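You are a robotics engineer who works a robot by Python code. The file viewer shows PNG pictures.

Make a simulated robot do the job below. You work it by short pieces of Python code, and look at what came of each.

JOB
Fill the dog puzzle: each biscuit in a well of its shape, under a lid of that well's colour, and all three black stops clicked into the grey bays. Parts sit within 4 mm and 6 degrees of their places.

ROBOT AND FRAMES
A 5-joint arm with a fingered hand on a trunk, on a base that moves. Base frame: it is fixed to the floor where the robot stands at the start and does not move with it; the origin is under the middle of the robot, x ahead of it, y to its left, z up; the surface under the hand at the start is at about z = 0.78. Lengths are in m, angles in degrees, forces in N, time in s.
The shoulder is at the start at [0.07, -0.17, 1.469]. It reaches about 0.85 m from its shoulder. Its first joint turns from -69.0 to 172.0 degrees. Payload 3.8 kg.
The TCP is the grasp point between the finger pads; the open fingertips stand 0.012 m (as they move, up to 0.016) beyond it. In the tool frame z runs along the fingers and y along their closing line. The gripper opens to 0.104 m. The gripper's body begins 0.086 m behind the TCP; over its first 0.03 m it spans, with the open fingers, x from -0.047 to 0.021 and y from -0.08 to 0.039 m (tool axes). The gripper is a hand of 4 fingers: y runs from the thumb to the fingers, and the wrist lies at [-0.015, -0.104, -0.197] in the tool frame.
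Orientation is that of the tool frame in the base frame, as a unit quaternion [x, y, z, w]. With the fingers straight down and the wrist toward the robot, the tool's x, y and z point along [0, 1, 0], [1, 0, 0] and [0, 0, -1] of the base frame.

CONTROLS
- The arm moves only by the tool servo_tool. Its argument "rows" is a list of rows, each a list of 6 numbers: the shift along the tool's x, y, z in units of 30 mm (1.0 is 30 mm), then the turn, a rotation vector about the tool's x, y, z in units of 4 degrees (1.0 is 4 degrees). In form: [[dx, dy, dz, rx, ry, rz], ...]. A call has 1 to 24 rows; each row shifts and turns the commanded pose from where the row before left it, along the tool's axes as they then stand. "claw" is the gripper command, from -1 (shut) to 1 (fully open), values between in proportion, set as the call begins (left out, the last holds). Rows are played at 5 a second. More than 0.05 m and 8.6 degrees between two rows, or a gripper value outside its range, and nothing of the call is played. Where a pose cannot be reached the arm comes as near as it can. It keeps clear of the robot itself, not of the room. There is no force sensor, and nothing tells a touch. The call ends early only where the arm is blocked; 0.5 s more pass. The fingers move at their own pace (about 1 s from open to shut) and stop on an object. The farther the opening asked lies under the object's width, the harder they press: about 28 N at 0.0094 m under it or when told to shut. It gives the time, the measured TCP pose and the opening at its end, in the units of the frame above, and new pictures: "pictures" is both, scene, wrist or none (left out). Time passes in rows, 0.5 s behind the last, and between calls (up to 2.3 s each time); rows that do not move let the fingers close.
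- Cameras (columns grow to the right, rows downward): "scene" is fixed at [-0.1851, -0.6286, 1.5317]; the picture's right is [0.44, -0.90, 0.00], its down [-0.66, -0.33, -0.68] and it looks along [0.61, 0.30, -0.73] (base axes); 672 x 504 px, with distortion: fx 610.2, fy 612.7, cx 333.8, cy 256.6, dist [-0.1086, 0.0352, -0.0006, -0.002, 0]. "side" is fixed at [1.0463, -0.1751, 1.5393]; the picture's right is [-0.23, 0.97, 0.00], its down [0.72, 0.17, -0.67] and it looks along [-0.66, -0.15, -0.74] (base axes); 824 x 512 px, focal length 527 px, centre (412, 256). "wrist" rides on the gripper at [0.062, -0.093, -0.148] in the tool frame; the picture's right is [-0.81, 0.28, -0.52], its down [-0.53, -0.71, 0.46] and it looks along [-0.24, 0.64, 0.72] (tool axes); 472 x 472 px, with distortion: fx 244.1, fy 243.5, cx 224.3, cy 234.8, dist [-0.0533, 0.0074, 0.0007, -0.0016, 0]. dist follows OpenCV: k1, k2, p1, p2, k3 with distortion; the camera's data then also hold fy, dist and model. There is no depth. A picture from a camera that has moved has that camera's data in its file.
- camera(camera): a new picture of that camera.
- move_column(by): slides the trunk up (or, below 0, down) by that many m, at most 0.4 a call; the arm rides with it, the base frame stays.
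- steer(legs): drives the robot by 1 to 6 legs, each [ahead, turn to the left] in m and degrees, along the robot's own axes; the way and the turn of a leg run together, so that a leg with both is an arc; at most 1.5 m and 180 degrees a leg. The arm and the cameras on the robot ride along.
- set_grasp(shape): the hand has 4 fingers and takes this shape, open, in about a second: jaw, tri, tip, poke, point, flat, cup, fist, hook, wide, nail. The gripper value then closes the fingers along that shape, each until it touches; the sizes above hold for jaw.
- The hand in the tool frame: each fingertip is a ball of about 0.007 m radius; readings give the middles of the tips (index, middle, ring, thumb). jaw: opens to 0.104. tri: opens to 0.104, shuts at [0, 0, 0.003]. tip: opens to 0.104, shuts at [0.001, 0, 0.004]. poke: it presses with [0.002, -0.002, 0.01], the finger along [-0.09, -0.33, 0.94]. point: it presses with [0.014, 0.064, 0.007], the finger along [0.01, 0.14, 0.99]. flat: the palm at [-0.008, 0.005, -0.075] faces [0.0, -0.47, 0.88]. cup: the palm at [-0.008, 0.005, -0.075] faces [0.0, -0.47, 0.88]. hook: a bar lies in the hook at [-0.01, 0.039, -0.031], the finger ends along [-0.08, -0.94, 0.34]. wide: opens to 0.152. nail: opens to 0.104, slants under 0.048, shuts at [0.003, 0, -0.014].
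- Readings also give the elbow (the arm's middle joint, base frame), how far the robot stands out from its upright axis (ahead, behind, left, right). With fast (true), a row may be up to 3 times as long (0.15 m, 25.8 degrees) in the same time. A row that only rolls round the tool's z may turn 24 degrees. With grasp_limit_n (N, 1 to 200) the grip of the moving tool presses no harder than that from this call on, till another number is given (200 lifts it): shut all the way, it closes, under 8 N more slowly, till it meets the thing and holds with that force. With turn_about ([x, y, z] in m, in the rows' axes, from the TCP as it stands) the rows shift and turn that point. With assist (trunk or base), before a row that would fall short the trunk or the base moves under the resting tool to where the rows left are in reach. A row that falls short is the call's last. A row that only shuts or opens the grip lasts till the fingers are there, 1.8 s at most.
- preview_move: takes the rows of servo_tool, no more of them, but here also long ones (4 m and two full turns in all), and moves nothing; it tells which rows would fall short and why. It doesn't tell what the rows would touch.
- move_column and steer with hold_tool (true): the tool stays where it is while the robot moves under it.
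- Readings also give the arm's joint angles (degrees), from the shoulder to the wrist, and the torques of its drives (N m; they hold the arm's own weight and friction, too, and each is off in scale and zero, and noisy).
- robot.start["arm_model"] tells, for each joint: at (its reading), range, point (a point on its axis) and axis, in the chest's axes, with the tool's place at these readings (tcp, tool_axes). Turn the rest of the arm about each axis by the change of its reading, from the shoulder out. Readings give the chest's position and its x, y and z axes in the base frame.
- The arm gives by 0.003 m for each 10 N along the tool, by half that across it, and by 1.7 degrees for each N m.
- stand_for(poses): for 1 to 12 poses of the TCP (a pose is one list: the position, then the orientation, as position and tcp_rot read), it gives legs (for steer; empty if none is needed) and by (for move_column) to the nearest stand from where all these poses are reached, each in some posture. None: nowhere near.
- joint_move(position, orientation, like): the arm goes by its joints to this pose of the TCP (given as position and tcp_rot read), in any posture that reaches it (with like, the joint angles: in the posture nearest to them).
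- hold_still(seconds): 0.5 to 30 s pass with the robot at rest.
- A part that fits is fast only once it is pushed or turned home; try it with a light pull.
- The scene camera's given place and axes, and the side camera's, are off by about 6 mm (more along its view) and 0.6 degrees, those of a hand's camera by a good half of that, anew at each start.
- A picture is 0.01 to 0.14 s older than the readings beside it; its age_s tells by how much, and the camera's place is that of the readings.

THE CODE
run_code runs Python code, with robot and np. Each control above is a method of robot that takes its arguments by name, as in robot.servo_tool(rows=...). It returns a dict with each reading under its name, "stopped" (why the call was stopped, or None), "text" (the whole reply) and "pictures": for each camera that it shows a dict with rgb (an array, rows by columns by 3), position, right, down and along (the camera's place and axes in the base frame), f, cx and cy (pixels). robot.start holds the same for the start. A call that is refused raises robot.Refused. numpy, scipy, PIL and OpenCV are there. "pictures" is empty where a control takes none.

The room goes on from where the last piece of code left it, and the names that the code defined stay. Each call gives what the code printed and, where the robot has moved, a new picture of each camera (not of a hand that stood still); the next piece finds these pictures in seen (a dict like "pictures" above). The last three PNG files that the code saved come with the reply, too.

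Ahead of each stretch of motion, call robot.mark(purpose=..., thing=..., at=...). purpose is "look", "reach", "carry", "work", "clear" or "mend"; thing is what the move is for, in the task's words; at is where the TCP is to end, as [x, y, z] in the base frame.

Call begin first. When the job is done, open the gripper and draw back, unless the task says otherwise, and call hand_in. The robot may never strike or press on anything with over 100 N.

Request:
begin()

```text
The code runs in /workdir/runs/start0.
t: 0.0
position: [0.3467, -0.4869, 1.008]
tcp_rot: [0.707, 0.707, 0.0, 0.001]
finger_gap: 0.1036
shape: jaw
fingertips: [[0.0053, 0.0585, 0.0026], [-0.0106, 0.0594, 0.0038], [-0.0279, 0.0594, 0.0004], [-0.0002, -0.0589, 0.0017]]
joint angles: [-53.0, 86.6, 0.0, 97.4, 0.0, -7.4, 86.6]
joint torques: [4.59, 6.72, 0.84, 0.32, 0.09, 0.13, 0.04]
elbow: [0.0722, -0.5093, 1.4323]
trunk travel left (down, up): [-0.921, 0.019]
robot x, y, heading: [0.0003, -0.0002, 0.0]
stands out: [0.424, 0.272, 0.309, 0.575]
chest position: [-0.0002, -0.0001, 1.4687]
chest axes: [[1.0, 0.0, 0.0], [0.0, 1.0, 0.0003], [0.0, -0.0003, 1.0]]
at 0 s; pictures: scene, wrist, side
```

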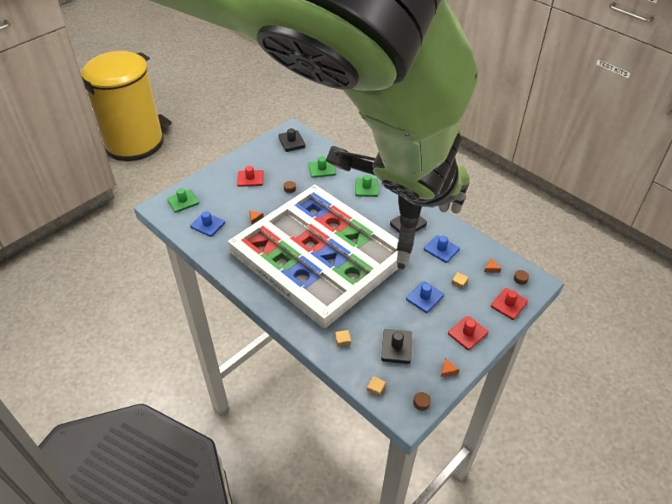

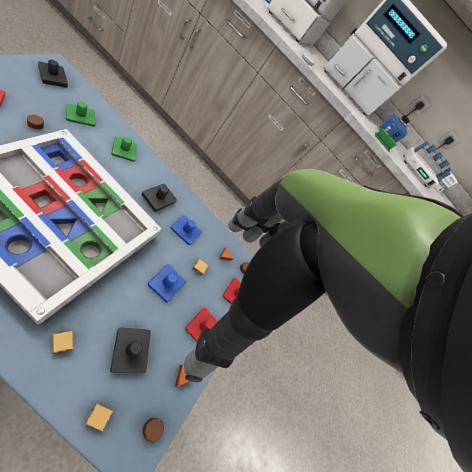

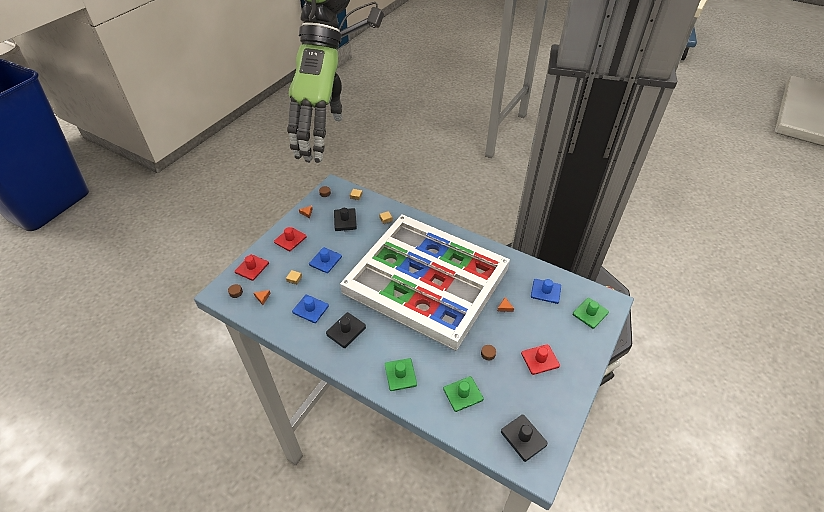

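```python
from PIL import Image
import cv2, os
print(robot.start.keys())
print(robot.start['text'])
print(robot.start['arm_model'])
P0=robot.start['pictures']
for k,v in P0.items():
    print(k,{a:b for a,b in v.items() if a!='rgb'}, v['rgb'].shape)
def crop(img,box,s,name):
    im=Image.fromarray(img).crop(box)
    im=im.resize((int(im.width*s),int(im.height*s)),Image.LANCZOS)
    im.save(name)
crop(P0['side']['rgb'],(325,200,525,360),6,'a.png')
crop(P0['scene']['rgb'],(215,170,425,340),6,'b.png')
crop(P0['wrist']['rgb'],(0,110,200,340),5,'c.png')
```

```text
dict_keys(['stopped', 'text', 't', 'position', 'tcp_rot', 'finger_gap', 'shape', 'fingertips', 'joint angles', 'joint torques', 'elbow', 'trunk travel left (down, up)', 'robot x, y, heading', 'stands out', 'chest position', 'chest axes', 'pictures', 'arm_model'])
t: 0.0
position: [0.3467, -0.4869, 1.008]
tcp_rot: [0.707, 0.707, 0.0, 0.001]
finger_gap: 0.1036
shape: jaw
fingertips: [[0.0053, 0.0585, 0.0026], [-0.0106, 0.0594, 0.0038], [-0.0279, 0.0594, 0.0004], [-0.0002, -0.0589, 0.0017]]
joint angles: [-53.0, 86.6, 0.0, 97.4, 0.0, -7.4, 86.6]
joint torques: [4.59, 6.72, 0.84, 0.32, 0.09, 0.13, 0.04]
elbow: [0.0722, -0.5093, 1.4323]
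trunk travel left (down, up): [-0.921, 0.019]
robot x, y, heading: [0.0003, -0.0002, 0.0]
stands out: [0.424, 0.272, 0.309, 0.575]
chest position: [-0.0002, -0.0001, 1.4687]
chest axes: [[1.0, 0.0, 0.0], [0.0, 1.0, 0.0003], [0.0, -0.0003, 1.0]]
{'at': [-53.0, 86.61, 0.0, 97.38, 0.0, -7.39, 86.61], 'range': [[-66.0, 170.0], [-23.0, 147.0], [0.0, 0.0], [2.0, 144.0], [0.0, 0.0], [-115.0, 115.0], [-172.0, 172.0]], 'point': [[0.07, -0.1, 0.0001], [0.07, -0.1691, 0.0001], [0.0652, -0.2708, -0.0035], [0.0718, -0.5081, -0.0355], [0.1274, -0.5258, -0.111], [0.2436, -0.5011, -0.2628], [0.2767, -0.5012, -0.3068]], 'axis': [[0.0, -1.0, 0.0003], [-0.6019, 0.0002, 0.7986], [0.0, 0.0, 0.0], [0.7972, -0.0589, 0.6008], [0.0, 0.0, 0.0], [0.7972, -0.0589, 0.6008], [0.6018, -0.0003, -0.7986]], 'slides': [False, False, False, False, False, False, False], 'tcp': [0.3481, -0.4862, -0.4601], 'tool_axes': [[0.0001, 1.0, -0.0004], [1.0, -0.0001, 0.0], [0.0, -0.0004, -1.0]]}
scene {'position': array([-0.1851, -0.6286,  1.5317]), 'right': array([ 0.4445, -0.8958,  0.    ]), 'down': array([-0.6575, -0.3262, -0.6792]), 'along': array([ 0.6084,  0.3019, -0.734 ]), 'f': 610.2, 'cx': 333.8, 'cy': 256.6, 'fy': 612.7, 'dist': array([-0.1086,  0.0352, -0.0006, -0.002 ,  0.    ]), 'model': 'radial', 'age_s': 0.092} (504, 672, 3)
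wrist {'position': array([ 0.2548, -0.4226,  1.1564]), 'right': array([ 0.2752, -0.8105,  0.517 ]), 'down': array([-0.7134, -0.5328, -0.4553]), 'along': array([ 0.6444, -0.2435, -0.7248]), 'f': 244.1, 'cx': 224.3, 'cy': 234.8, 'fy': 243.5, 'dist': array([-0.0533,  0.0074,  0.0007, -0.0016,  0.    ]), 'model': 'radial', 'age_s': 0.103} (472, 472, 3)
side {'position': array([ 1.0463, -0.1751,  1.5393]), 'right': array([-0.2275,  0.9738,  0.    ]), 'down': array([ 0.7197,  0.1681, -0.6736]), 'along': array([-0.656 , -0.1533, -0.7391]), 'f': 526.7, 'cx': 412.0, 'cy': 256.0, 'age_s': 0.118} (512, 824, 3)
at 0 s; pictures: a.png, b.png, c.png
```

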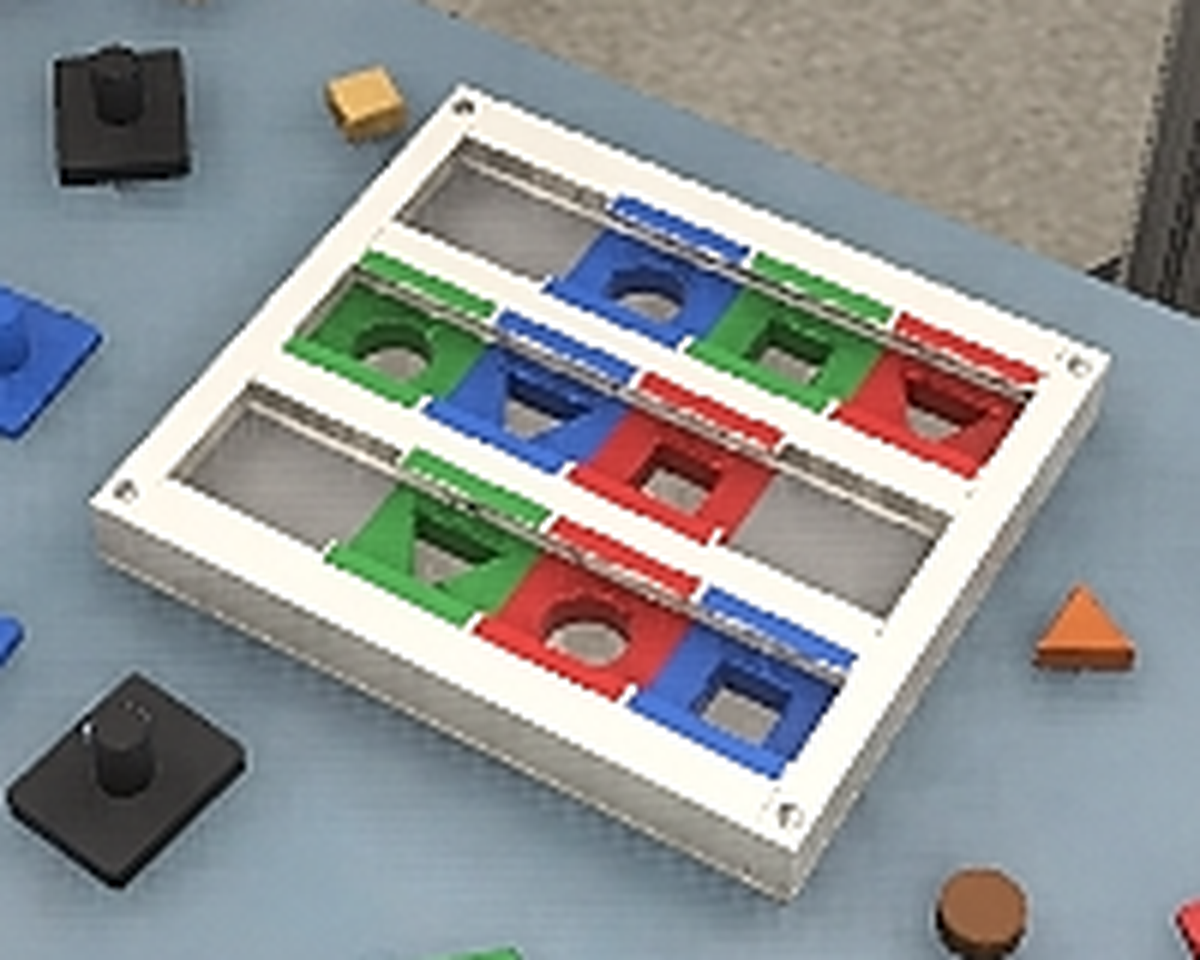

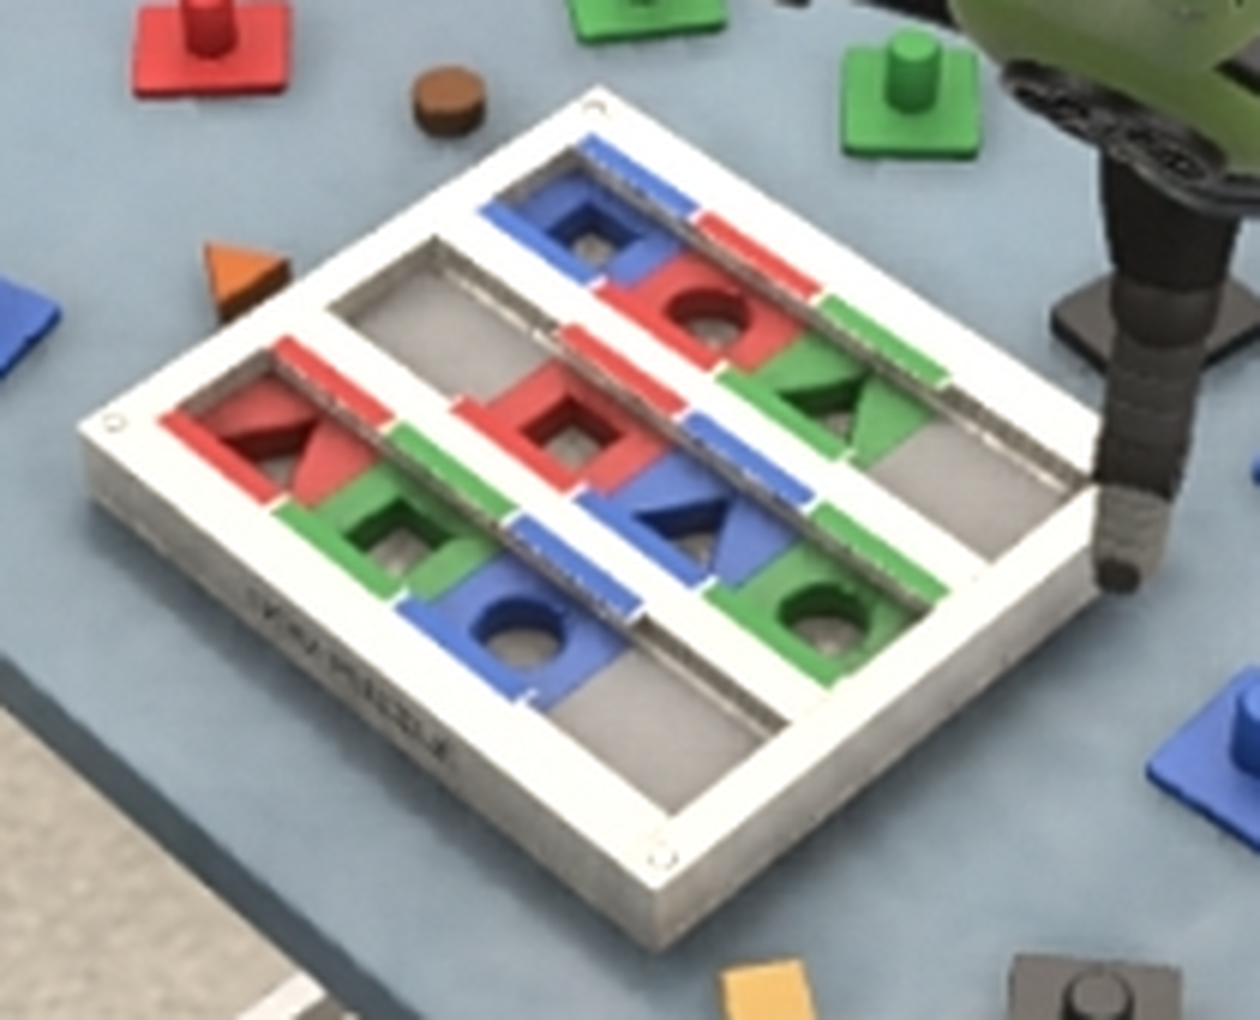

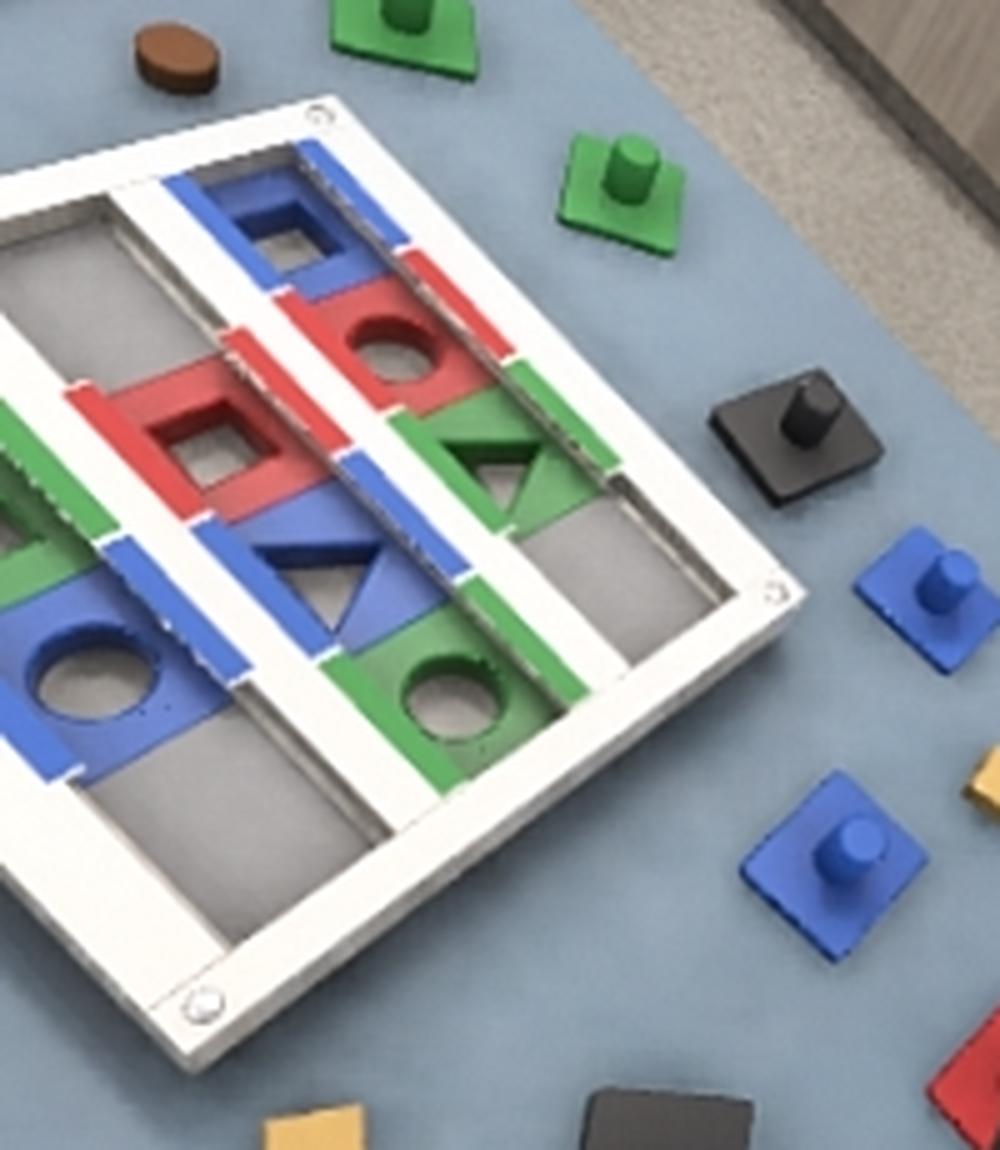

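```python
import time
a=robot.camera(camera='side'); print(a['text'])
d=a['pictures']['side']['rgb'].astype(int)-P0['side']['rgb']
print(d.std(), np.abs(d).max())
crop(P0['side']['rgb'],(190,170,420,360),6,'a.png')
crop(P0['side']['rgb'],(370,260,640,510),5,'b.png')
crop(P0['wrist']['rgb'],(30,200,270,470),5,'c.png')
```

```text
taken
1.088511457131491 5
at 0 s; pictures: a.png, b.png, c.png
```

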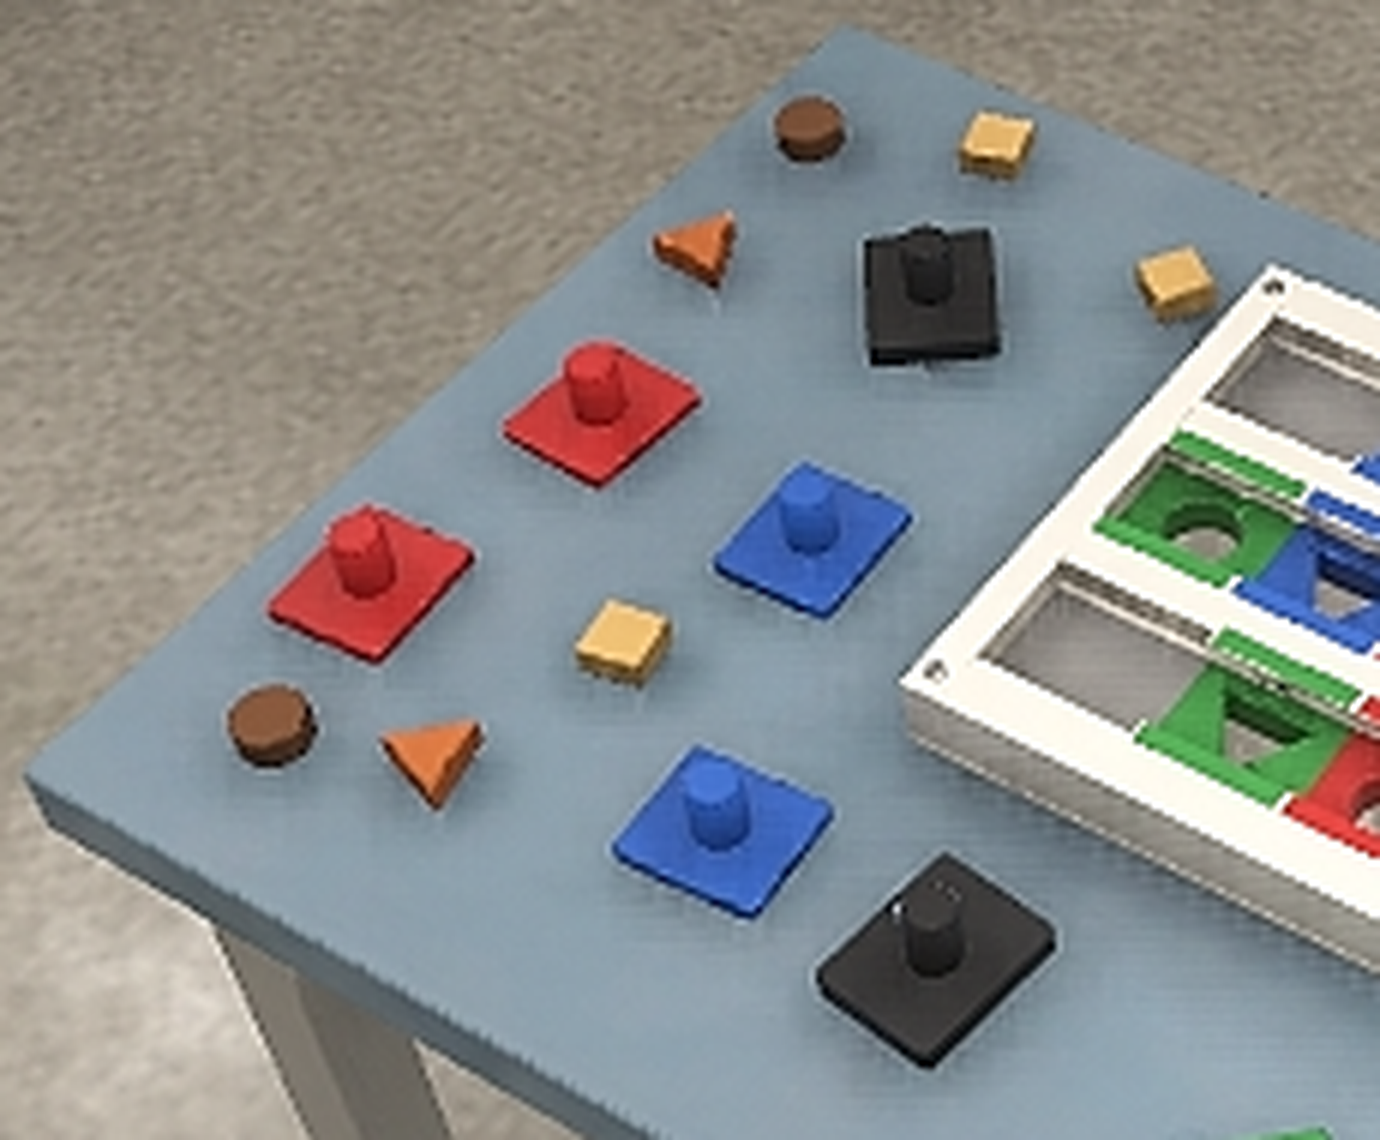

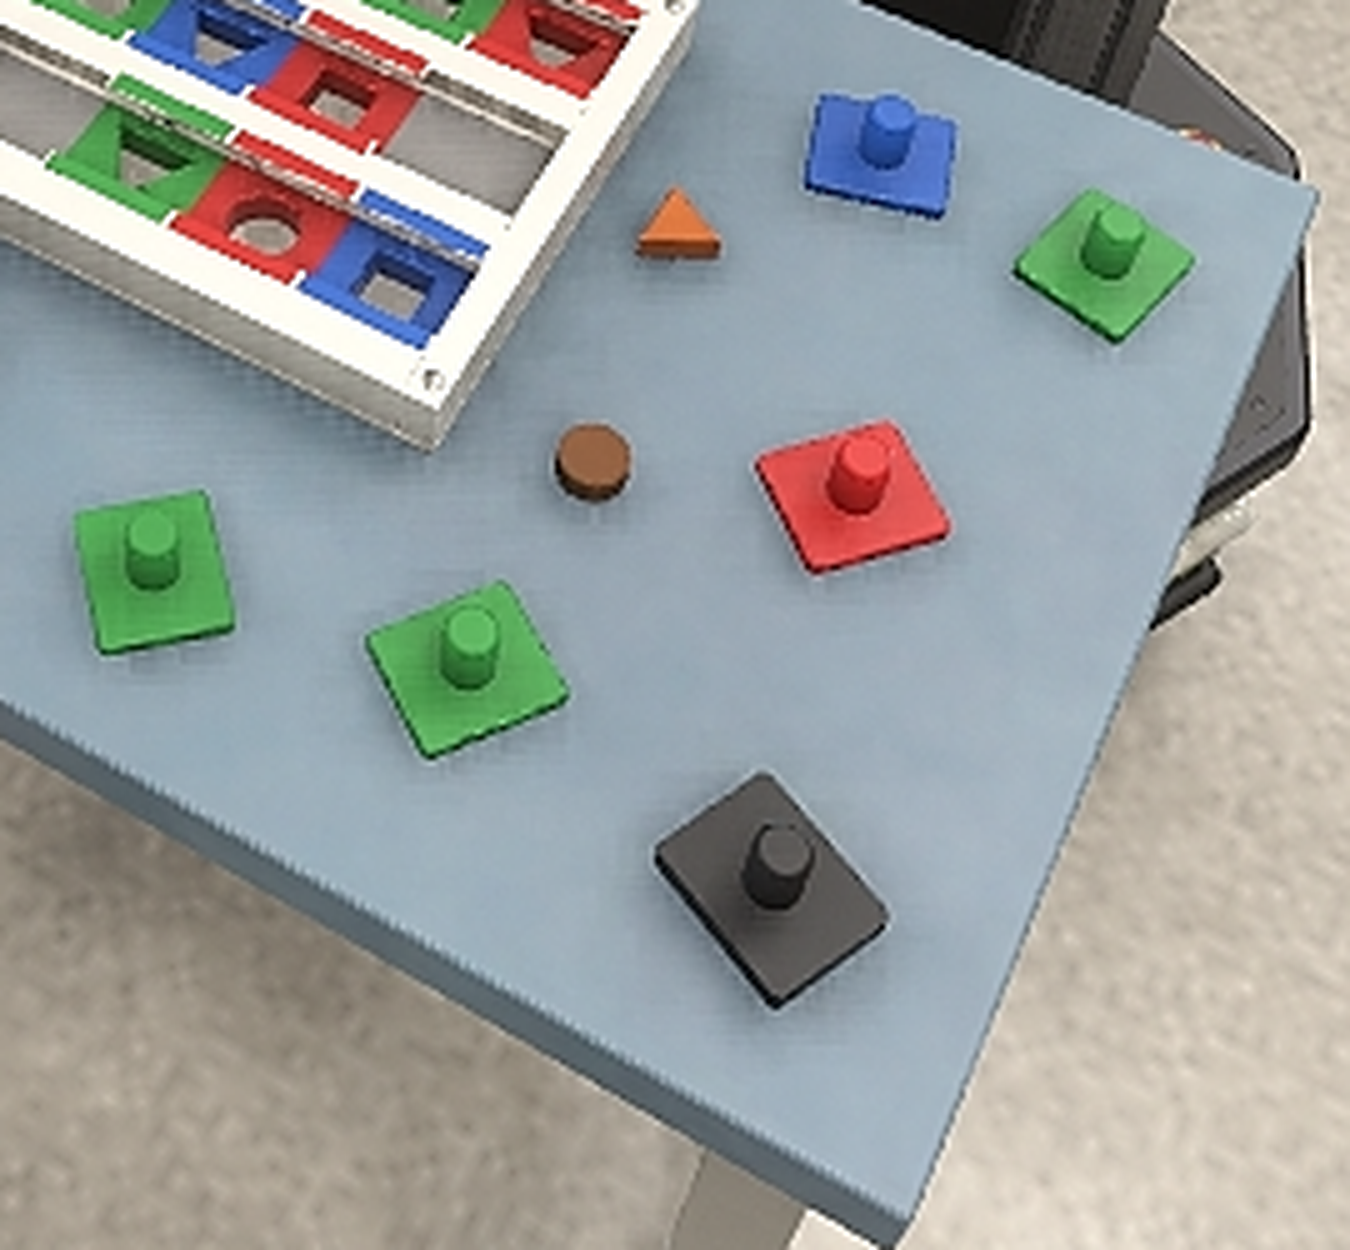

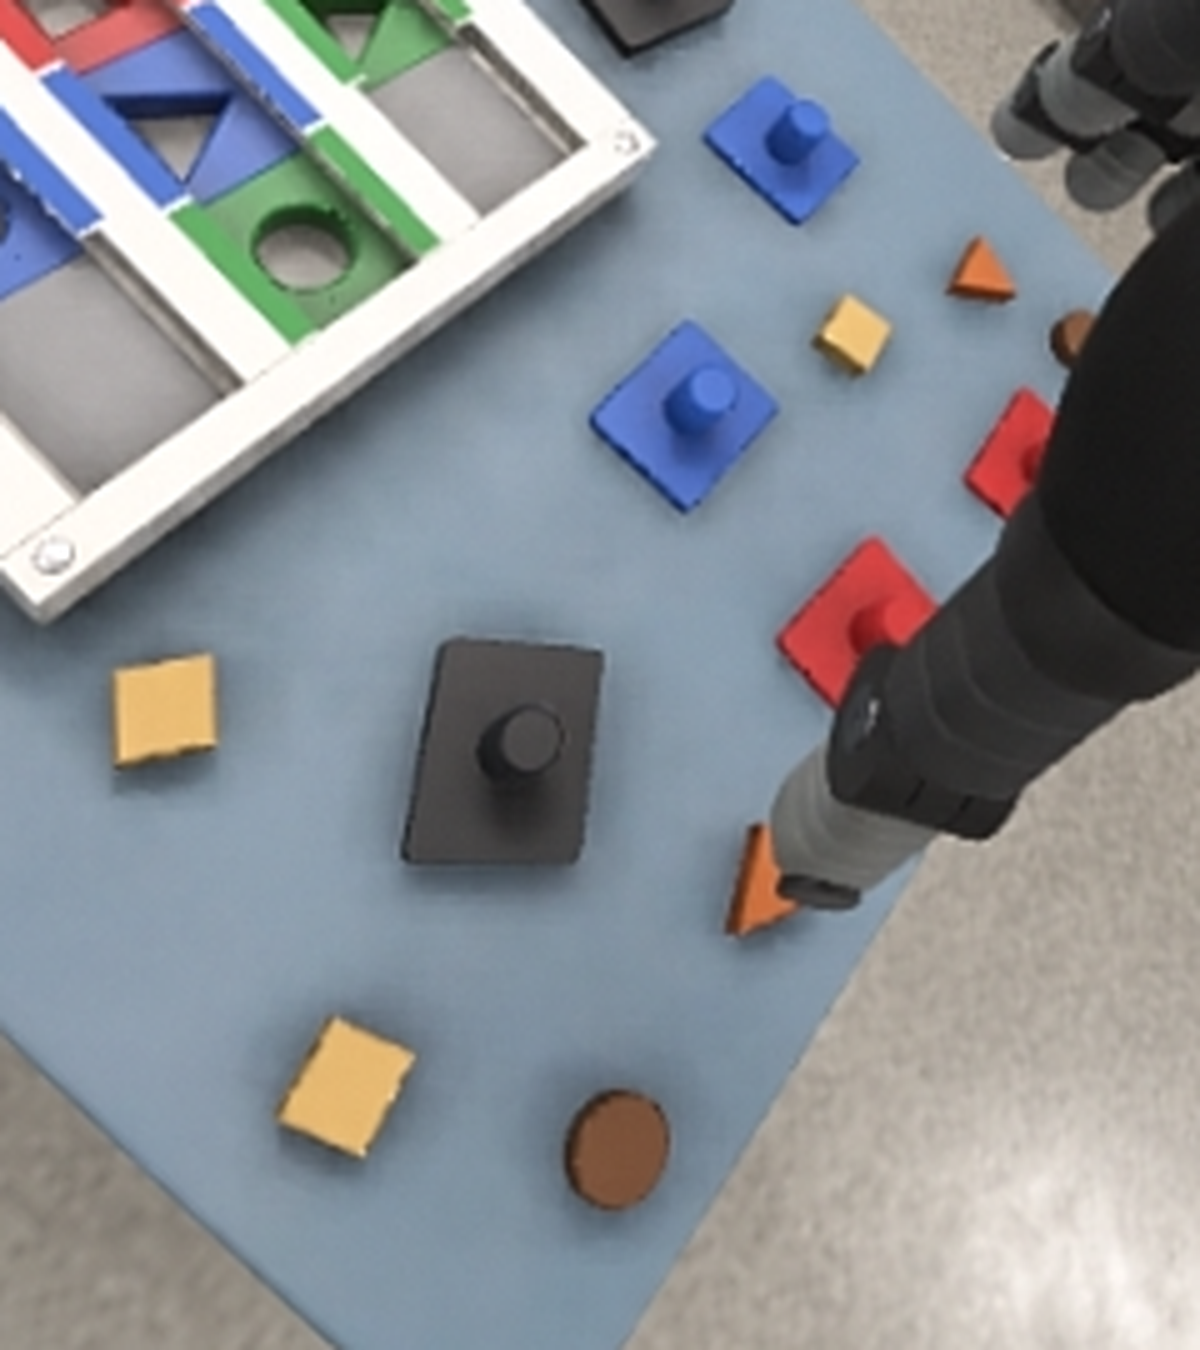

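```python
from scipy.spatial.transform import Rotation as Rot
from scipy.optimize import least_squares
np.set_printoptions(precision=4,suppress=True,linewidth=160)
class Cam:
    def __init__(s,p):
        s.p=np.array(p['position'],float)
        R=np.array([p['right'],p['down'],p['along']],float).T
        u,_,vt=np.linalg.svd(R); s.R=u@vt
        s.fx=p['f']; s.fy=p.get('fy',p['f']); s.cx=p['cx']; s.cy=p['cy']
        s.d=np.array(p.get('dist',np.zeros(5)),float); s.rgb=p.get('rgb')
    def copy(s):
        import copy; return copy.copy(s)
    def moved(s,x):
        c=s.copy(); c.p=s.p+x[:3]; c.R=Rot.from_rotvec(x[3:6]).as_matrix()@s.R; return c
    def proj(s,X):
        X=np.asarray(X,float); q=(X-s.p)@s.R
        x=q[...,0]/q[...,2]; y=q[...,1]/q[...,2]
        k1,k2,p1,p2,k3=s.d; r2=x*x+y*y; f=1+k1*r2+k2*r2*r2+k3*r2**3
        xd=x*f+2*p1*x*y+p2*(r2+2*x*x); yd=y*f+p1*(r2+2*y*y)+2*p2*x*y
        return np.stack([s.fx*xd+s.cx,s.fy*yd+s.cy],-1)
    def ray(s,uv):
        uv=np.asarray(uv,float); xd=(uv[...,0]-s.cx)/s.fx; yd=(uv[...,1]-s.cy)/s.fy
        x=xd.copy(); y=yd.copy(); k1,k2,p1,p2,k3=s.d
        for i in range(15):
            r2=x*x+y*y; f=1+k1*r2+k2*r2*r2+k3*r2**3
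            x,y=(xd-2*p1*x*y-p2*(r2+2*x*x))/f,(yd-p1*(r2+2*y*y)-2*p2*x*y)/f
        d=np.stack([x,y,np.ones_like(x)],-1)@s.R.T
        return d/np.linalg.norm(d,axis=-1,keepdims=True)
    def onz(s,uv,z):
        d=s.ray(uv); t=(z-s.p[2])/d[...,2]; return s.p+d*t[...,None]
def tri(obs):
    A=np.zeros((3,3)); b=np.zeros(3)
    for c,uv in obs:
        d=c.ray(uv); M=np.eye(3)-np.outer(d,d); A+=M; b+=M@c.p
    X=np.linalg.solve(A,b); return X,[np.round(c.proj(X)-np.array(uv),1) for c,uv in obs]
C0={k:Cam(v) for k,v in P0.items()}
def S(x,y): return (325+x/6-.5,200+y/6-.5)
def Sc(x,y): return (215+x/6-.5,170+y/6-.5)
def W(x,y): return (x/5-.5,110+y/5-.5)
corn={'nr':[(C0['side'],S(463,85)),(C0['scene'],Sc(657,890)),(C0['wrist'],W(192,1055))],
'nl':[(C0['side'],S(1111,357)),(C0['scene'],Sc(78,427))],
'fl':[(C0['side'],S(797,853)),(C0['scene'],Sc(598,86)),(C0['wrist'],W(333,96))],
'fr':[(C0['side'],S(90,502)),(C0['wrist'],W(806,594))]}
for k,o in corn.items(): print(k,*tri(o))
tc={'nr':[(C0['side'],(330.5,174)),(C0['scene'],(410,447))],'fr':[(C0['side'],(194,299)),(C0['scene'],(563,285))],'fl':[(C0['side'],(551,503)),(C0['scene'],(291,119))],'nl':[(C0['side'],(633,297.5)),(C0['scene'],(135,209))]}
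for k,o in tc.items(): print('table',k,*tri(o))
def ortho(c,z,x0,x1,y0,y1,res=0.0005):
    # image: up = +x, left = +y
    xs=np.arange(x1,x0,-res); ys=np.arange(y1,y0,-res)
    X,Y=np.meshgrid(xs,ys,indexing='ij'); uv=c.proj(np.stack([X,Y,np.full_like(X,z)],-1)).astype(np.float32)
    return cv2.remap(c.rgb,uv[...,0],uv[...,1],cv2.INTER_CUBIC)
Image.fromarray(ortho(C0['side'],0.785,0.15,0.8,-0.65,0.2,0.0006)).save('a.png')
Image.fromarray(ortho(C0['scene'],0.785,0.15,0.8,-0.65,0.2,0.0006)).save('b.png')
```

```text
nr [ 0.2968 -0.3717  0.8136] [array([-0.1,  0.7]), array([-1. , -1.9]), array([0.6, 3. ])]
nl [ 0.3674 -0.152   0.8091] [array([-2.7,  0.8]), array([-3., -1.])]
fl [ 0.5652 -0.2122  0.8076] [array([-0.5,  0.1]), array([-2. , -2.7]), array([1.3, 3.4])]
fr [ 0.4951 -0.4329  0.8138] [array([1.9, 0.2]), array([2. , 0.6])]
table nr [ 0.1758 -0.564   0.7866] [array([ 1.3, -0. ]), array([2.3, 0.1])]
table fr [ 0.5602 -0.6906  0.7729] [array([4.2, 0.5]), array([ 4.5, -0.8])]
table fl [ 0.771  -0.0457  0.7666] [array([-3.2,  0.7]), array([-2. , -0.6])]
table nl [0.3853 0.0736 0.7773] [array([-5.3,  2.1]), array([-4.9, -2.4])]
at 0 s; pictures: a.png, b.png
```

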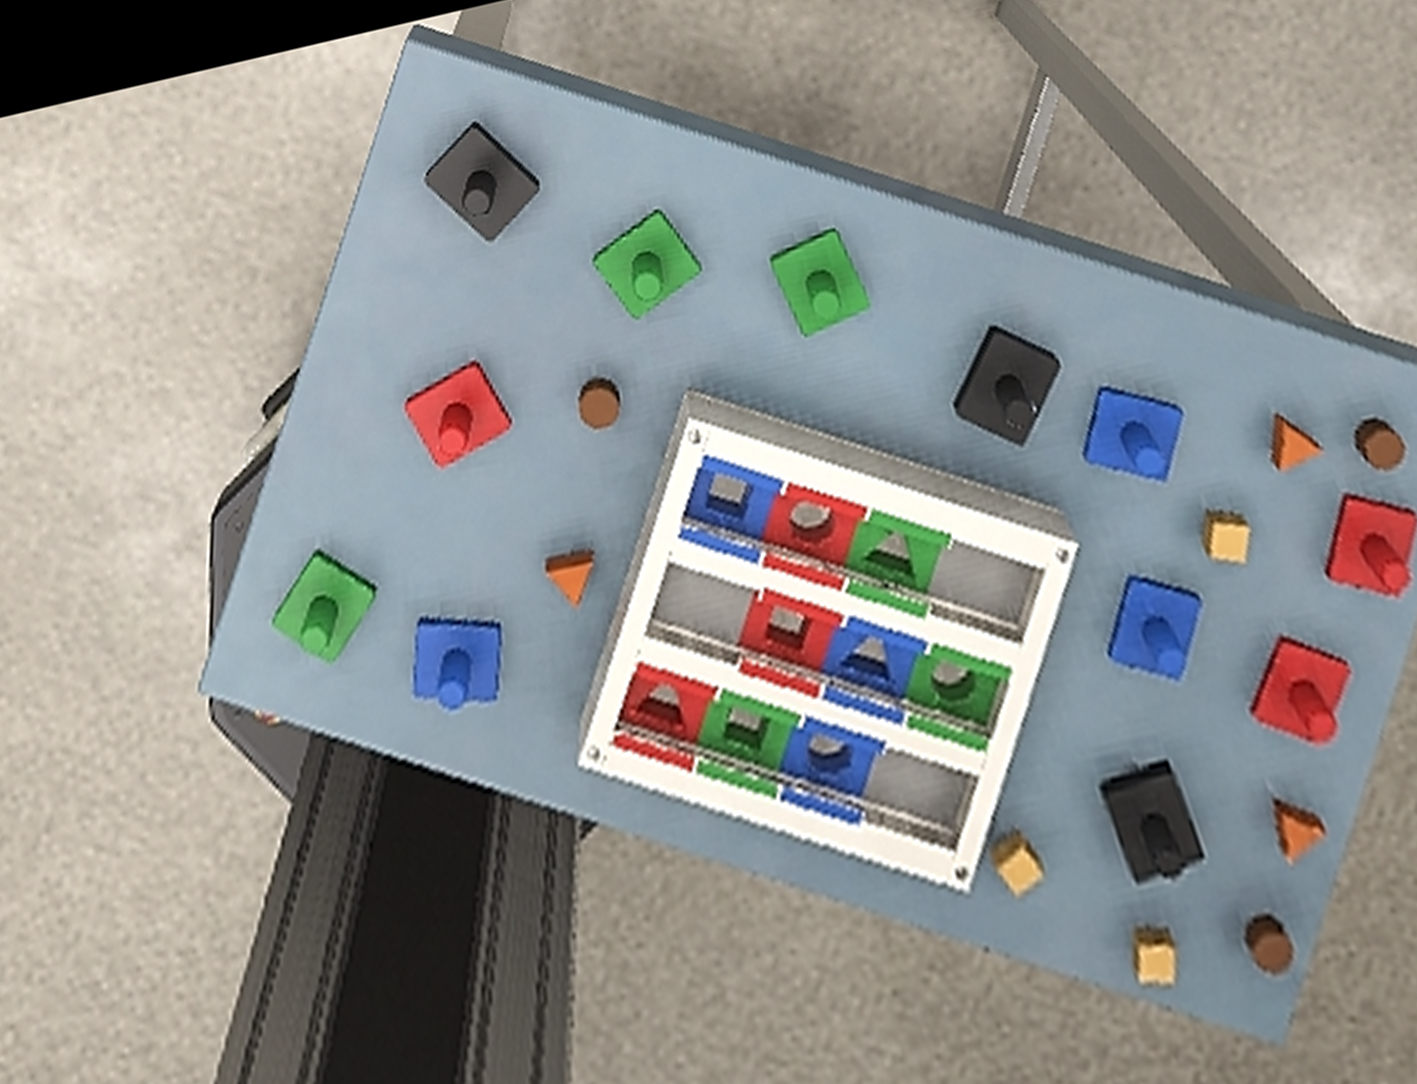

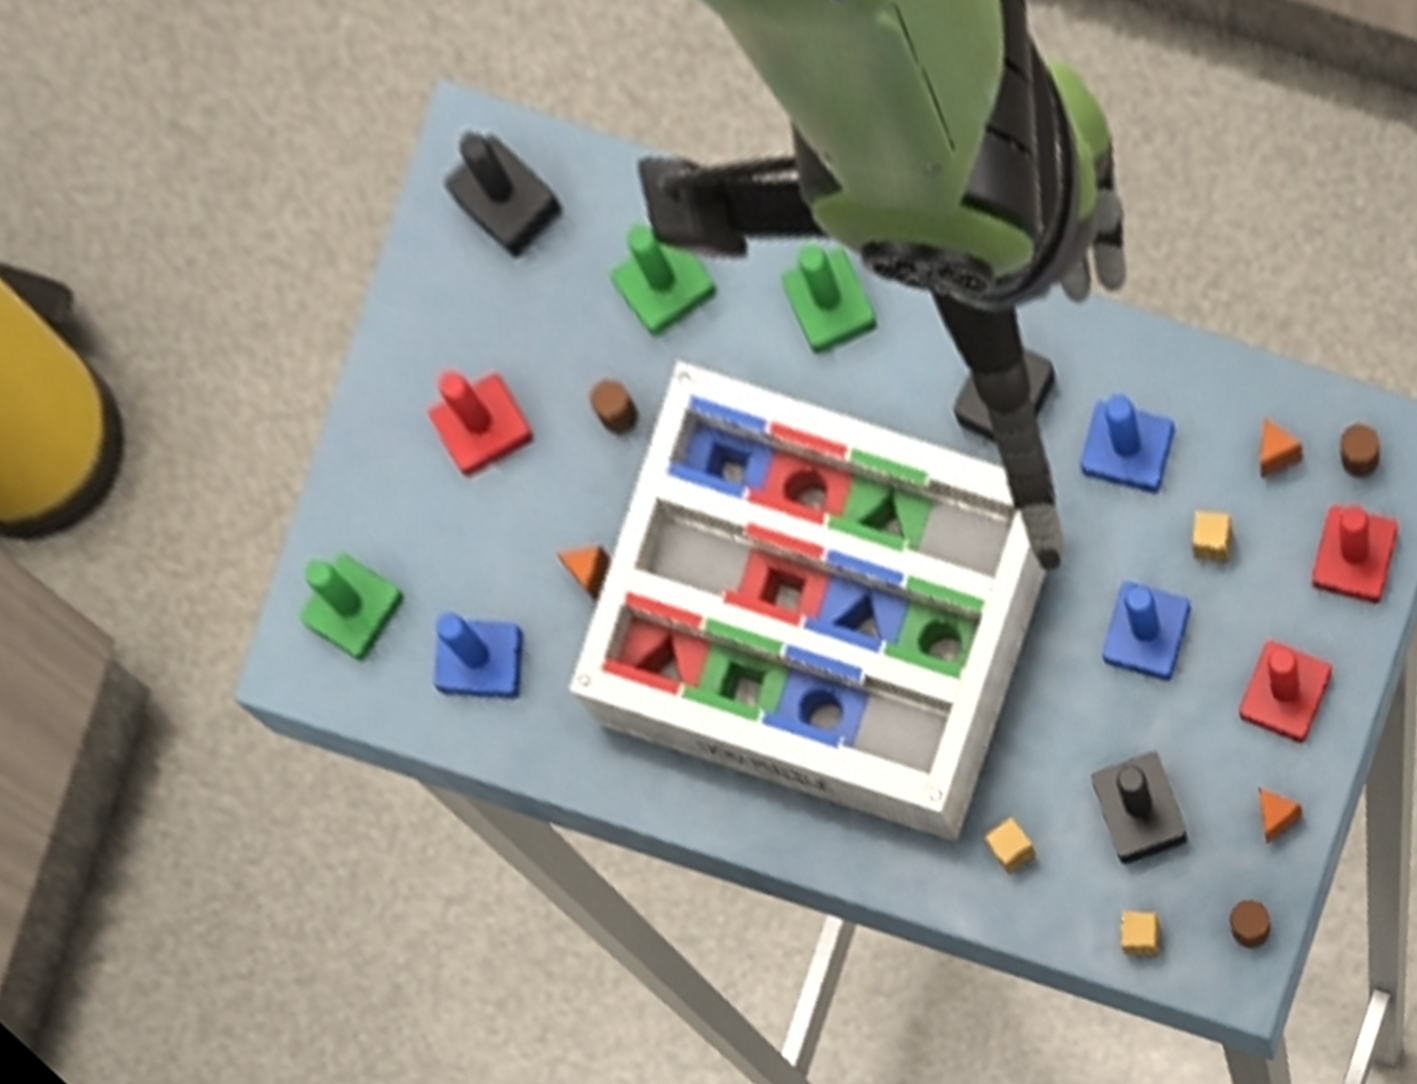

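```python
AM=robot.start['arm_model']
JI=[0,1,3,5,6]
q0=np.array(AM['at'])[JI]; JP=np.array(AM['point'])[JI]; JA=np.array(AM['axis'])[JI]; JA/=np.linalg.norm(JA,axis=1)[:,None]
RNG=np.array(AM['range'])[JI]
T0=np.array(AM['tcp']); R0=np.array(AM['tool_axes']).T
def rodr(a,t):
    K=np.array([[0,-a[2],a[1]],[a[2],0,-a[0]],[-a[1],a[0],0]]); return np.eye(3)+np.sin(t)*K+(1-np.cos(t))*K@K
def fk(q,full=False):
    R=np.eye(3); t=np.zeros(3); pts=[]; axs=[]
    for i in range(5):
        pts.append(R@JP[i]+t); axs.append(R@JA[i])
        Ri=rodr(JA[i],np.radians(q[i]-q0[i])); ti=JP[i]-Ri@JP[i]
        t=R@ti+t; R=R@Ri
    if full: return R@T0+t,R@R0,np.array(pts),np.array(axs)
    return R@T0+t,R@R0
def Rdown(psi):
    c,s=np.cos(np.radians(psi)),np.sin(np.radians(psi))
    return np.array([[-s,c,0],[c,s,0],[0,0,-1.]]).T
def ik6(p,R,base=(0,0,0),init=None,it=60):
    # unknown: 5 joints + chest z
    Rb=rodr([0,0,1],np.radians(base[2])); pl=Rb.T@(np.array(p)-[base[0],base[1],0]); Rl=Rb.T@R
    x=np.array(init if init is not None else list(q0)+[1.3],float)
    for k in range(it):
        t,Rr,pts,axs=fk(x[:5],True); 
        e=np.r_[pl-t-[0,0,x[5]],Rot.from_matrix(Rl@Rr.T).as_rotvec()*0.3]
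        if np.linalg.norm(e)<1e-5: return x,True
        J=np.zeros((6,6))
        for i in range(5): J[:3,i]=np.cross(axs[i],t-pts[i]); J[3:,i]=axs[i]*0.3
        J[2,5]=1
        d=np.linalg.solve(J.T@J+1e-6*np.eye(6),J.T@e); m=np.abs(d).max()
        if m>0.3: d*=0.3/m
        x[:5]+=np.degrees(d[:5]); x[5]+=d[5]
    return x,False
rng=np.random.default_rng(0)
def allik(p,R,base=(0,0,0),n=25):
    out=[]
    for k in range(n):
        x,ok=ik6(p,R,base,list(rng.uniform(RNG[:,0],RNG[:,1]))+[rng.uniform(1.0,1.5)])
        x[:5]=(x[:5]+180)%360-180
        if ok and np.all(x[:5]>=RNG[:,0]) and np.all(x[:5]<=RNG[:,1]) and 0.55<x[5]<1.487 and not any(np.abs(x-o).max()<0.5 for o in out): out.append(x)
    return out
print(Rdown(0)); print(Rot.from_quat([.707,.707,0,0]).as_matrix())
for p in [(0.43,-0.29,0.81),(0.25,-0.53,0.79),(0.55,-0.63,0.79),(0.7,-0.09,0.79),(0.44,0.0,0.79)]:
    print(p)
    for psi in range(-120,150,20):
        print('  ',psi,[np.round(x,2).tolist() for x in allik(p,Rdown(psi),n=14)])
```

```text
[[-0.  1.  0.]
 [ 1.  0.  0.]
 [ 0.  0. -1.]]
[[ 0.  1.  0.]
 [ 1.  0.  0.]
 [ 0.  0. -1.]]
(0.43, -0.29, 0.81)
   -120 []
   -100 []
   -80 []
   -60 []
   -40 []
   -20 [[-9.16, 16.4, 93.57, -50.3, 27.62, 1.39]]
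   0 [[-52.98, 131.26, 129.84, -39.81, 131.27, 1.15]]
   20 [[-47.19, 121.79, 125.09, -21.06, 106.38, 1.14]]
   40 [[-45.62, 120.6, 118.18, -1.45, 89.69, 1.13]]
   60 [[-44.84, 124.18, 111.22, 17.85, 77.04, 1.12], [-2.09, 146.47, 84.44, 76.3, 113.54, 0.69]]
   80 [[-9.38, 142.43, 89.54, 76.98, 92.28, 0.77], [-44.09, 130.19, 104.69, 36.22, 65.71, 1.09]]
   100 [[-44.27, 137.4, 98.55, 52.61, 53.61, 1.05], [-19.36, 143.04, 90.24, 80.2, 70.42, 0.83]]
   120 []
   140 []
(0.25, -0.53, 0.79)
   -120 [[-6.65, 32.17, 63.27, -75.19, 118.46, 1.43]]
   -100 [[-17.64, 36.77, 78.22, -70.03, 108.52, 1.4]]
   -80 []
   -60 [[-32.57, 45.54, 85.94, -42.82, 89.01, 1.38]]
   -40 [[-45.54, 59.21, 92.83, -29.57, 90.13, 1.34]]
   -20 [[-48.55, 62.98, 87.66, -11.01, 78.56, 1.34]]
   0 [[-53.01, 69.89, 83.68, 6.34, 69.9, 1.32]]
   20 [[-57.36, 77.54, 79.45, 22.73, 61.07, 1.29]]
   40 [[-61.86, 85.58, 75.16, 37.69, 51.38, 1.26]]
   60 []
   80 []
   100 []
   120 []
   140 []
(0.55, -0.63, 0.79)
   -120 []
   -100 []
   -80 []
   -60 [[74.81, 46.19, 55.68, -99.48, 18.33, 0.84]]
   -40 [[95.02, 44.79, 40.1, -96.84, -5.86, 0.76]]
   -20 [[113.17, 44.98, 14.14, -87.25, -27.5, 0.75]]
   0 [[-52.99, 125.11, 37.79, 52.23, 125.12, 0.93], [-52.99, 128.95, 23.04, 66.98, 128.96, 0.85]]
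   20 []
   40 []
   60 []
   80 []
   100 []
   120 []
   140 []
(0.7, -0.09, 0.79)
   -120 []
   -100 []
   -80 []
   -60 []
   -40 []
   -20 []
   0 []
   20 []
   40 []
   60 []
   80 []
   100 []
   120 []
   140 []
(0.44, 0.0, 0.79)
   -120 []
   -100 []
   -80 []
   -60 []
   -40 []
   -20 []
   0 []
   20 []
   40 []
   60 []
   80 []
   100 []
   120 []
   140 []
at 0 s; pictures: none, as the robot has not moved
```

```python
def rows_between(p0,Ra,p1,Rb,n):
    rows=[]; rv=Rot.from_matrix(Ra.T@Rb).as_rotvec(); R=Ra.copy()
    for i in range(n):
        d=R.T@(np.array(p1)-p0)/n
        rows.append(list(d/0.03)+list(np.degrees(rv/n)/4)); R=R@Rot.from_rotvec(rv/n).as_matrix()
    return [[float(v) for v in r] for r in rows]
p0=np.array(robot.start['position']); Ra=Rot.from_quat(robot.start['tcp_rot']).as_matrix()
for p1,psi in [((0.3467,-0.4869,0.79),0),((0.43,-0.29,1.0),0),((0.43,-0.29,0.81),0),((0.3467,-0.4869,1.008),30),((0.3467,-0.4869,1.008),-30),((0.25,-0.53,0.85),0)]:
    r=robot.preview_move(rows=rows_between(p0,Ra,p1,Rdown(psi),10))
    print(p1,psi,r['text'],'\n', [np.round(x,2).tolist() for x in allik(p1,Rdown(psi),n=14)],'\n')
def pose(p,R): return [float(v) for v in p]+[float(v) for v in Rot.from_matrix(R).as_quat()]
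for p in [(0.43,-0.29,0.81),(0.25,-0.53,0.79),(0.55,-0.63,0.79),(0.7,-0.09,0.79),(0.44,0.0,0.79)]:
    print(p,robot.stand_for(poses=[pose(p,Rdown(0))])['text'])
```

```text
(0.3467, -0.4869, 0.79) 0 would fall short: row 1, 2, 3, 4, 5, 6, 7, 8, 9, 10 (row 1: the arm can't take that pose from this posture; short by 0.021 m and 0.0 degrees; no clear posture reaches the last pose from here; with assist the robot looks for a place from which the rows are in reach)
fingertips at the last pose, as now bent (base frame): [[0.406, -0.48, 0.787], [0.407, -0.497, 0.786], [0.407, -0.514, 0.79], [0.289, -0.486, 0.789]] 
 [[-53.0, 86.32, 97.2, -7.19, 86.33, 1.25]] 

(0.43, -0.29, 1.0) 0 would fall short: row 1, 2, 3, 4, 5, 6, 7, 8, 9, 10 (row 1: the arm can't take that pose from this posture; short by 0.018 m and 0.0 degrees; no clear posture reaches the last pose from here; with assist the robot looks for a place from which the rows are in reach)
fingertips at the last pose, as now bent (base frame): [[0.489, -0.284, 0.998], [0.49, -0.301, 0.996], [0.49, -0.318, 1.0], [0.372, -0.29, 0.999]] 
 [[-52.99, 131.26, 129.84, -39.81, 131.27, 1.34]] 

(0.43, -0.29, 0.81) 0 would fall short: row 1, 2, 3, 4, 5, 6, 7, 8, 9, 10 (row 1: the arm can't take that pose from this posture; short by 0.028 m and 0.0 degrees; no clear posture reaches the last pose from here; it does with the tool turned by [-11.0, -11.0, 0.0] degrees about the base axes; with assist the robot looks for a place from which the rows are in reach)
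fingertips at the last pose, as now bent (base frame): [[0.489, -0.283, 0.808], [0.49, -0.3, 0.806], [0.49, -0.317, 0.81], [0.372, -0.289, 0.809]] 
 [[-52.98, 131.26, 129.84, -39.81, 131.27, 1.15]] 

(0.3467, -0.4869, 1.008) 30 would fall short: row 4, 6, 8, 10 (row 4: the arm can't take that pose from this posture; short by 0.002 m and 3.0 degrees; no clear posture reaches the last pose from here; it does with the tool turned by [-13.0, -7.0, 0.0] degrees about the base axes; with assist the robot looks for a place from which the rows are in reach)
fingertips at the last pose, as now bent (base frame): [[0.395, -0.452, 1.005], [0.405, -0.467, 1.004], [0.413, -0.481, 1.008], [0.297, -0.516, 1.007]] 
 [[-55.8, 93.39, 87.06, 20.49, 68.81, 1.45]] 

(0.3467, -0.4869, 1.008) -30 would fall short: row 6, 9 (row 6: the arm can't take that pose from this posture; short by 0.002 m and 3.0 degrees; no clear posture reaches the last pose from here; it does with the tool turned by [14.0, 4.0, 0.0] degrees about the base axes; with assist the robot looks for a place from which the rows are in reach)
fingertips at the last pose, as now bent (base frame): [[0.401, -0.51, 1.005], [0.394, -0.526, 1.004], [0.385, -0.54, 1.008], [0.297, -0.457, 1.007]] 
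 [[-58.08, 93.81, 108.22, -35.76, 118.76, 1.46]] 

(0.25, -0.53, 0.85) 0 would fall short: row 1, 2, 3, 4, 5, 6, 7, 8, 9, 10 (row 1: the arm can't take that pose from this posture; short by 0.016 m and 0.0 degrees; no clear posture reaches the last pose from here; with assist the robot looks for a place from which the rows are in reach)
fingertips at the last pose, as now bent (base frame): [[0.309, -0.523, 0.847], [0.31, -0.54, 0.846], [0.31, -0.557, 0.85], [0.192, -0.529, 0.849]] 
 [[-53.01, 69.89, 83.68, 6.34, 69.9, 1.38]] 

(0.43, -0.29, 0.81) legs: [[0.0, -45.0], [0.1061, 0.0], [0.0, 60.0]]
by: 0.0
(0.25, -0.53, 0.79) legs: [[0.0, -71.6], [0.2372, 0.0], [0.0, 71.6]]
by: -0.1
(0.55, -0.63, 0.79) legs: [[0.0, -45.0], [0.1061, 0.0], [0.0, 30.0]]
by: -0.5
(0.7, -0.09, 0.79) legs: [[0.075, 0.0], [0.0, 15.0]]
by: -0.2
(0.44, 0.0, 0.79) legs: [[0.0, -90.0], [-0.15, 0.0], [0.0, 90.0]]
by: -0.1
at 0 s; pictures: scene, wrist, side
```

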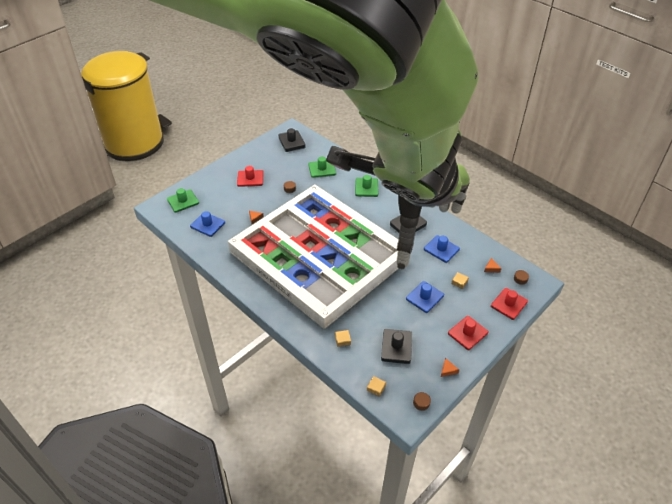

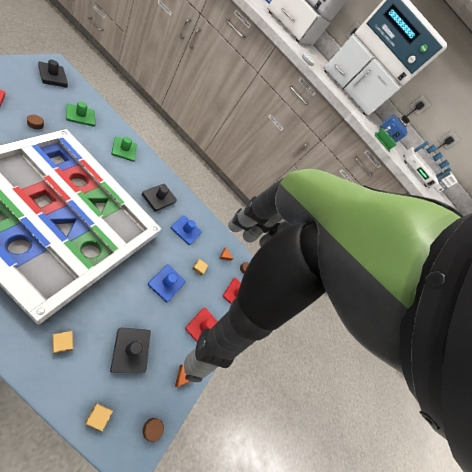

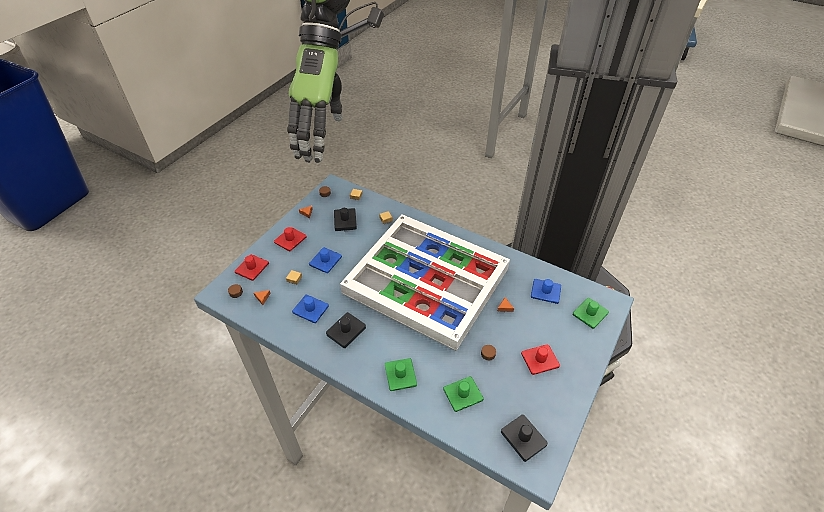

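```python
try:
    import matplotlib; matplotlib.use('Agg'); import matplotlib.pyplot as plt; print('mpl ok')
except Exception as e: print(e)
print(os.cpu_count())
t,R,pts,axs=fk(q0,True); print(pts,axs)
# angles between axes, offsets
print('a1.a2',JA[0]@JA[1],'a2.a3',JA[1]@JA[2],'a3.a4',JA[2]@JA[3],'a4.a5',JA[3]@JA[4])
def linedist(p,a,q,b):
    n=np.cross(a,b); return abs((q-p)@n)/np.linalg.norm(n)
print(linedist(JP[0],JA[0],JP[1],JA[1]),linedist(JP[1],JA[1],JP[2],JA[2]),linedist(JP[3],JA[3],JP[4],JA[4]))
print([(JP[i]-JP[1])@JA[2] for i in range(5)],(T0-JP[1])@JA[2])
print('wrist in tool',R0.T@(JP[3]-T0),R0.T@(JP[4]-T0),R0.T@JA[4])
Image.fromarray(ortho(C0['scene'],0.25,-0.4,0.9,-0.9,0.5,0.0015)).save('a.png')
Image.fromarray(ortho(C0['side'],0.25,-0.4,0.9,-0.9,0.5,0.0015)).save('b.png')
```

```text
No module named 'matplotlib'
2
[[ 0.07   -0.1     0.0001]
 [ 0.07   -0.1691  0.0001]
 [ 0.0718 -0.5081 -0.0355]
 [ 0.2436 -0.5011 -0.2628]
 [ 0.2767 -0.5012 -0.3068]] [[ 0.     -1.      0.0003]
 [-0.6019  0.0002  0.7986]
 [ 0.7972 -0.0589  0.6008]
 [ 0.7972 -0.0589  0.6008]
 [ 0.6018 -0.0003 -0.7986]]
a1.a2 3.9579095627915974e-05 a2.a3 -4.757992153910784e-05 a3.a4 1.0 a4.a5 -2.625153598079786e-05
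1.2477101911225875e-05 0.3395829526326294 8.601889100622947e-05
[np.float64(-0.0040700761033707344), np.float64(0.0), np.float64(1.3580287294014806e-05), np.float64(-1.6000338490543586e-06), np.float64(-4.3590922175720275e-05)] -0.03611041392388703
wrist in tool [-0.015  -0.1045 -0.1973] [-0.0151 -0.0714 -0.1533] [0.0001 0.6018 0.7986]
at 0 s; pictures: a.png, b.png
```

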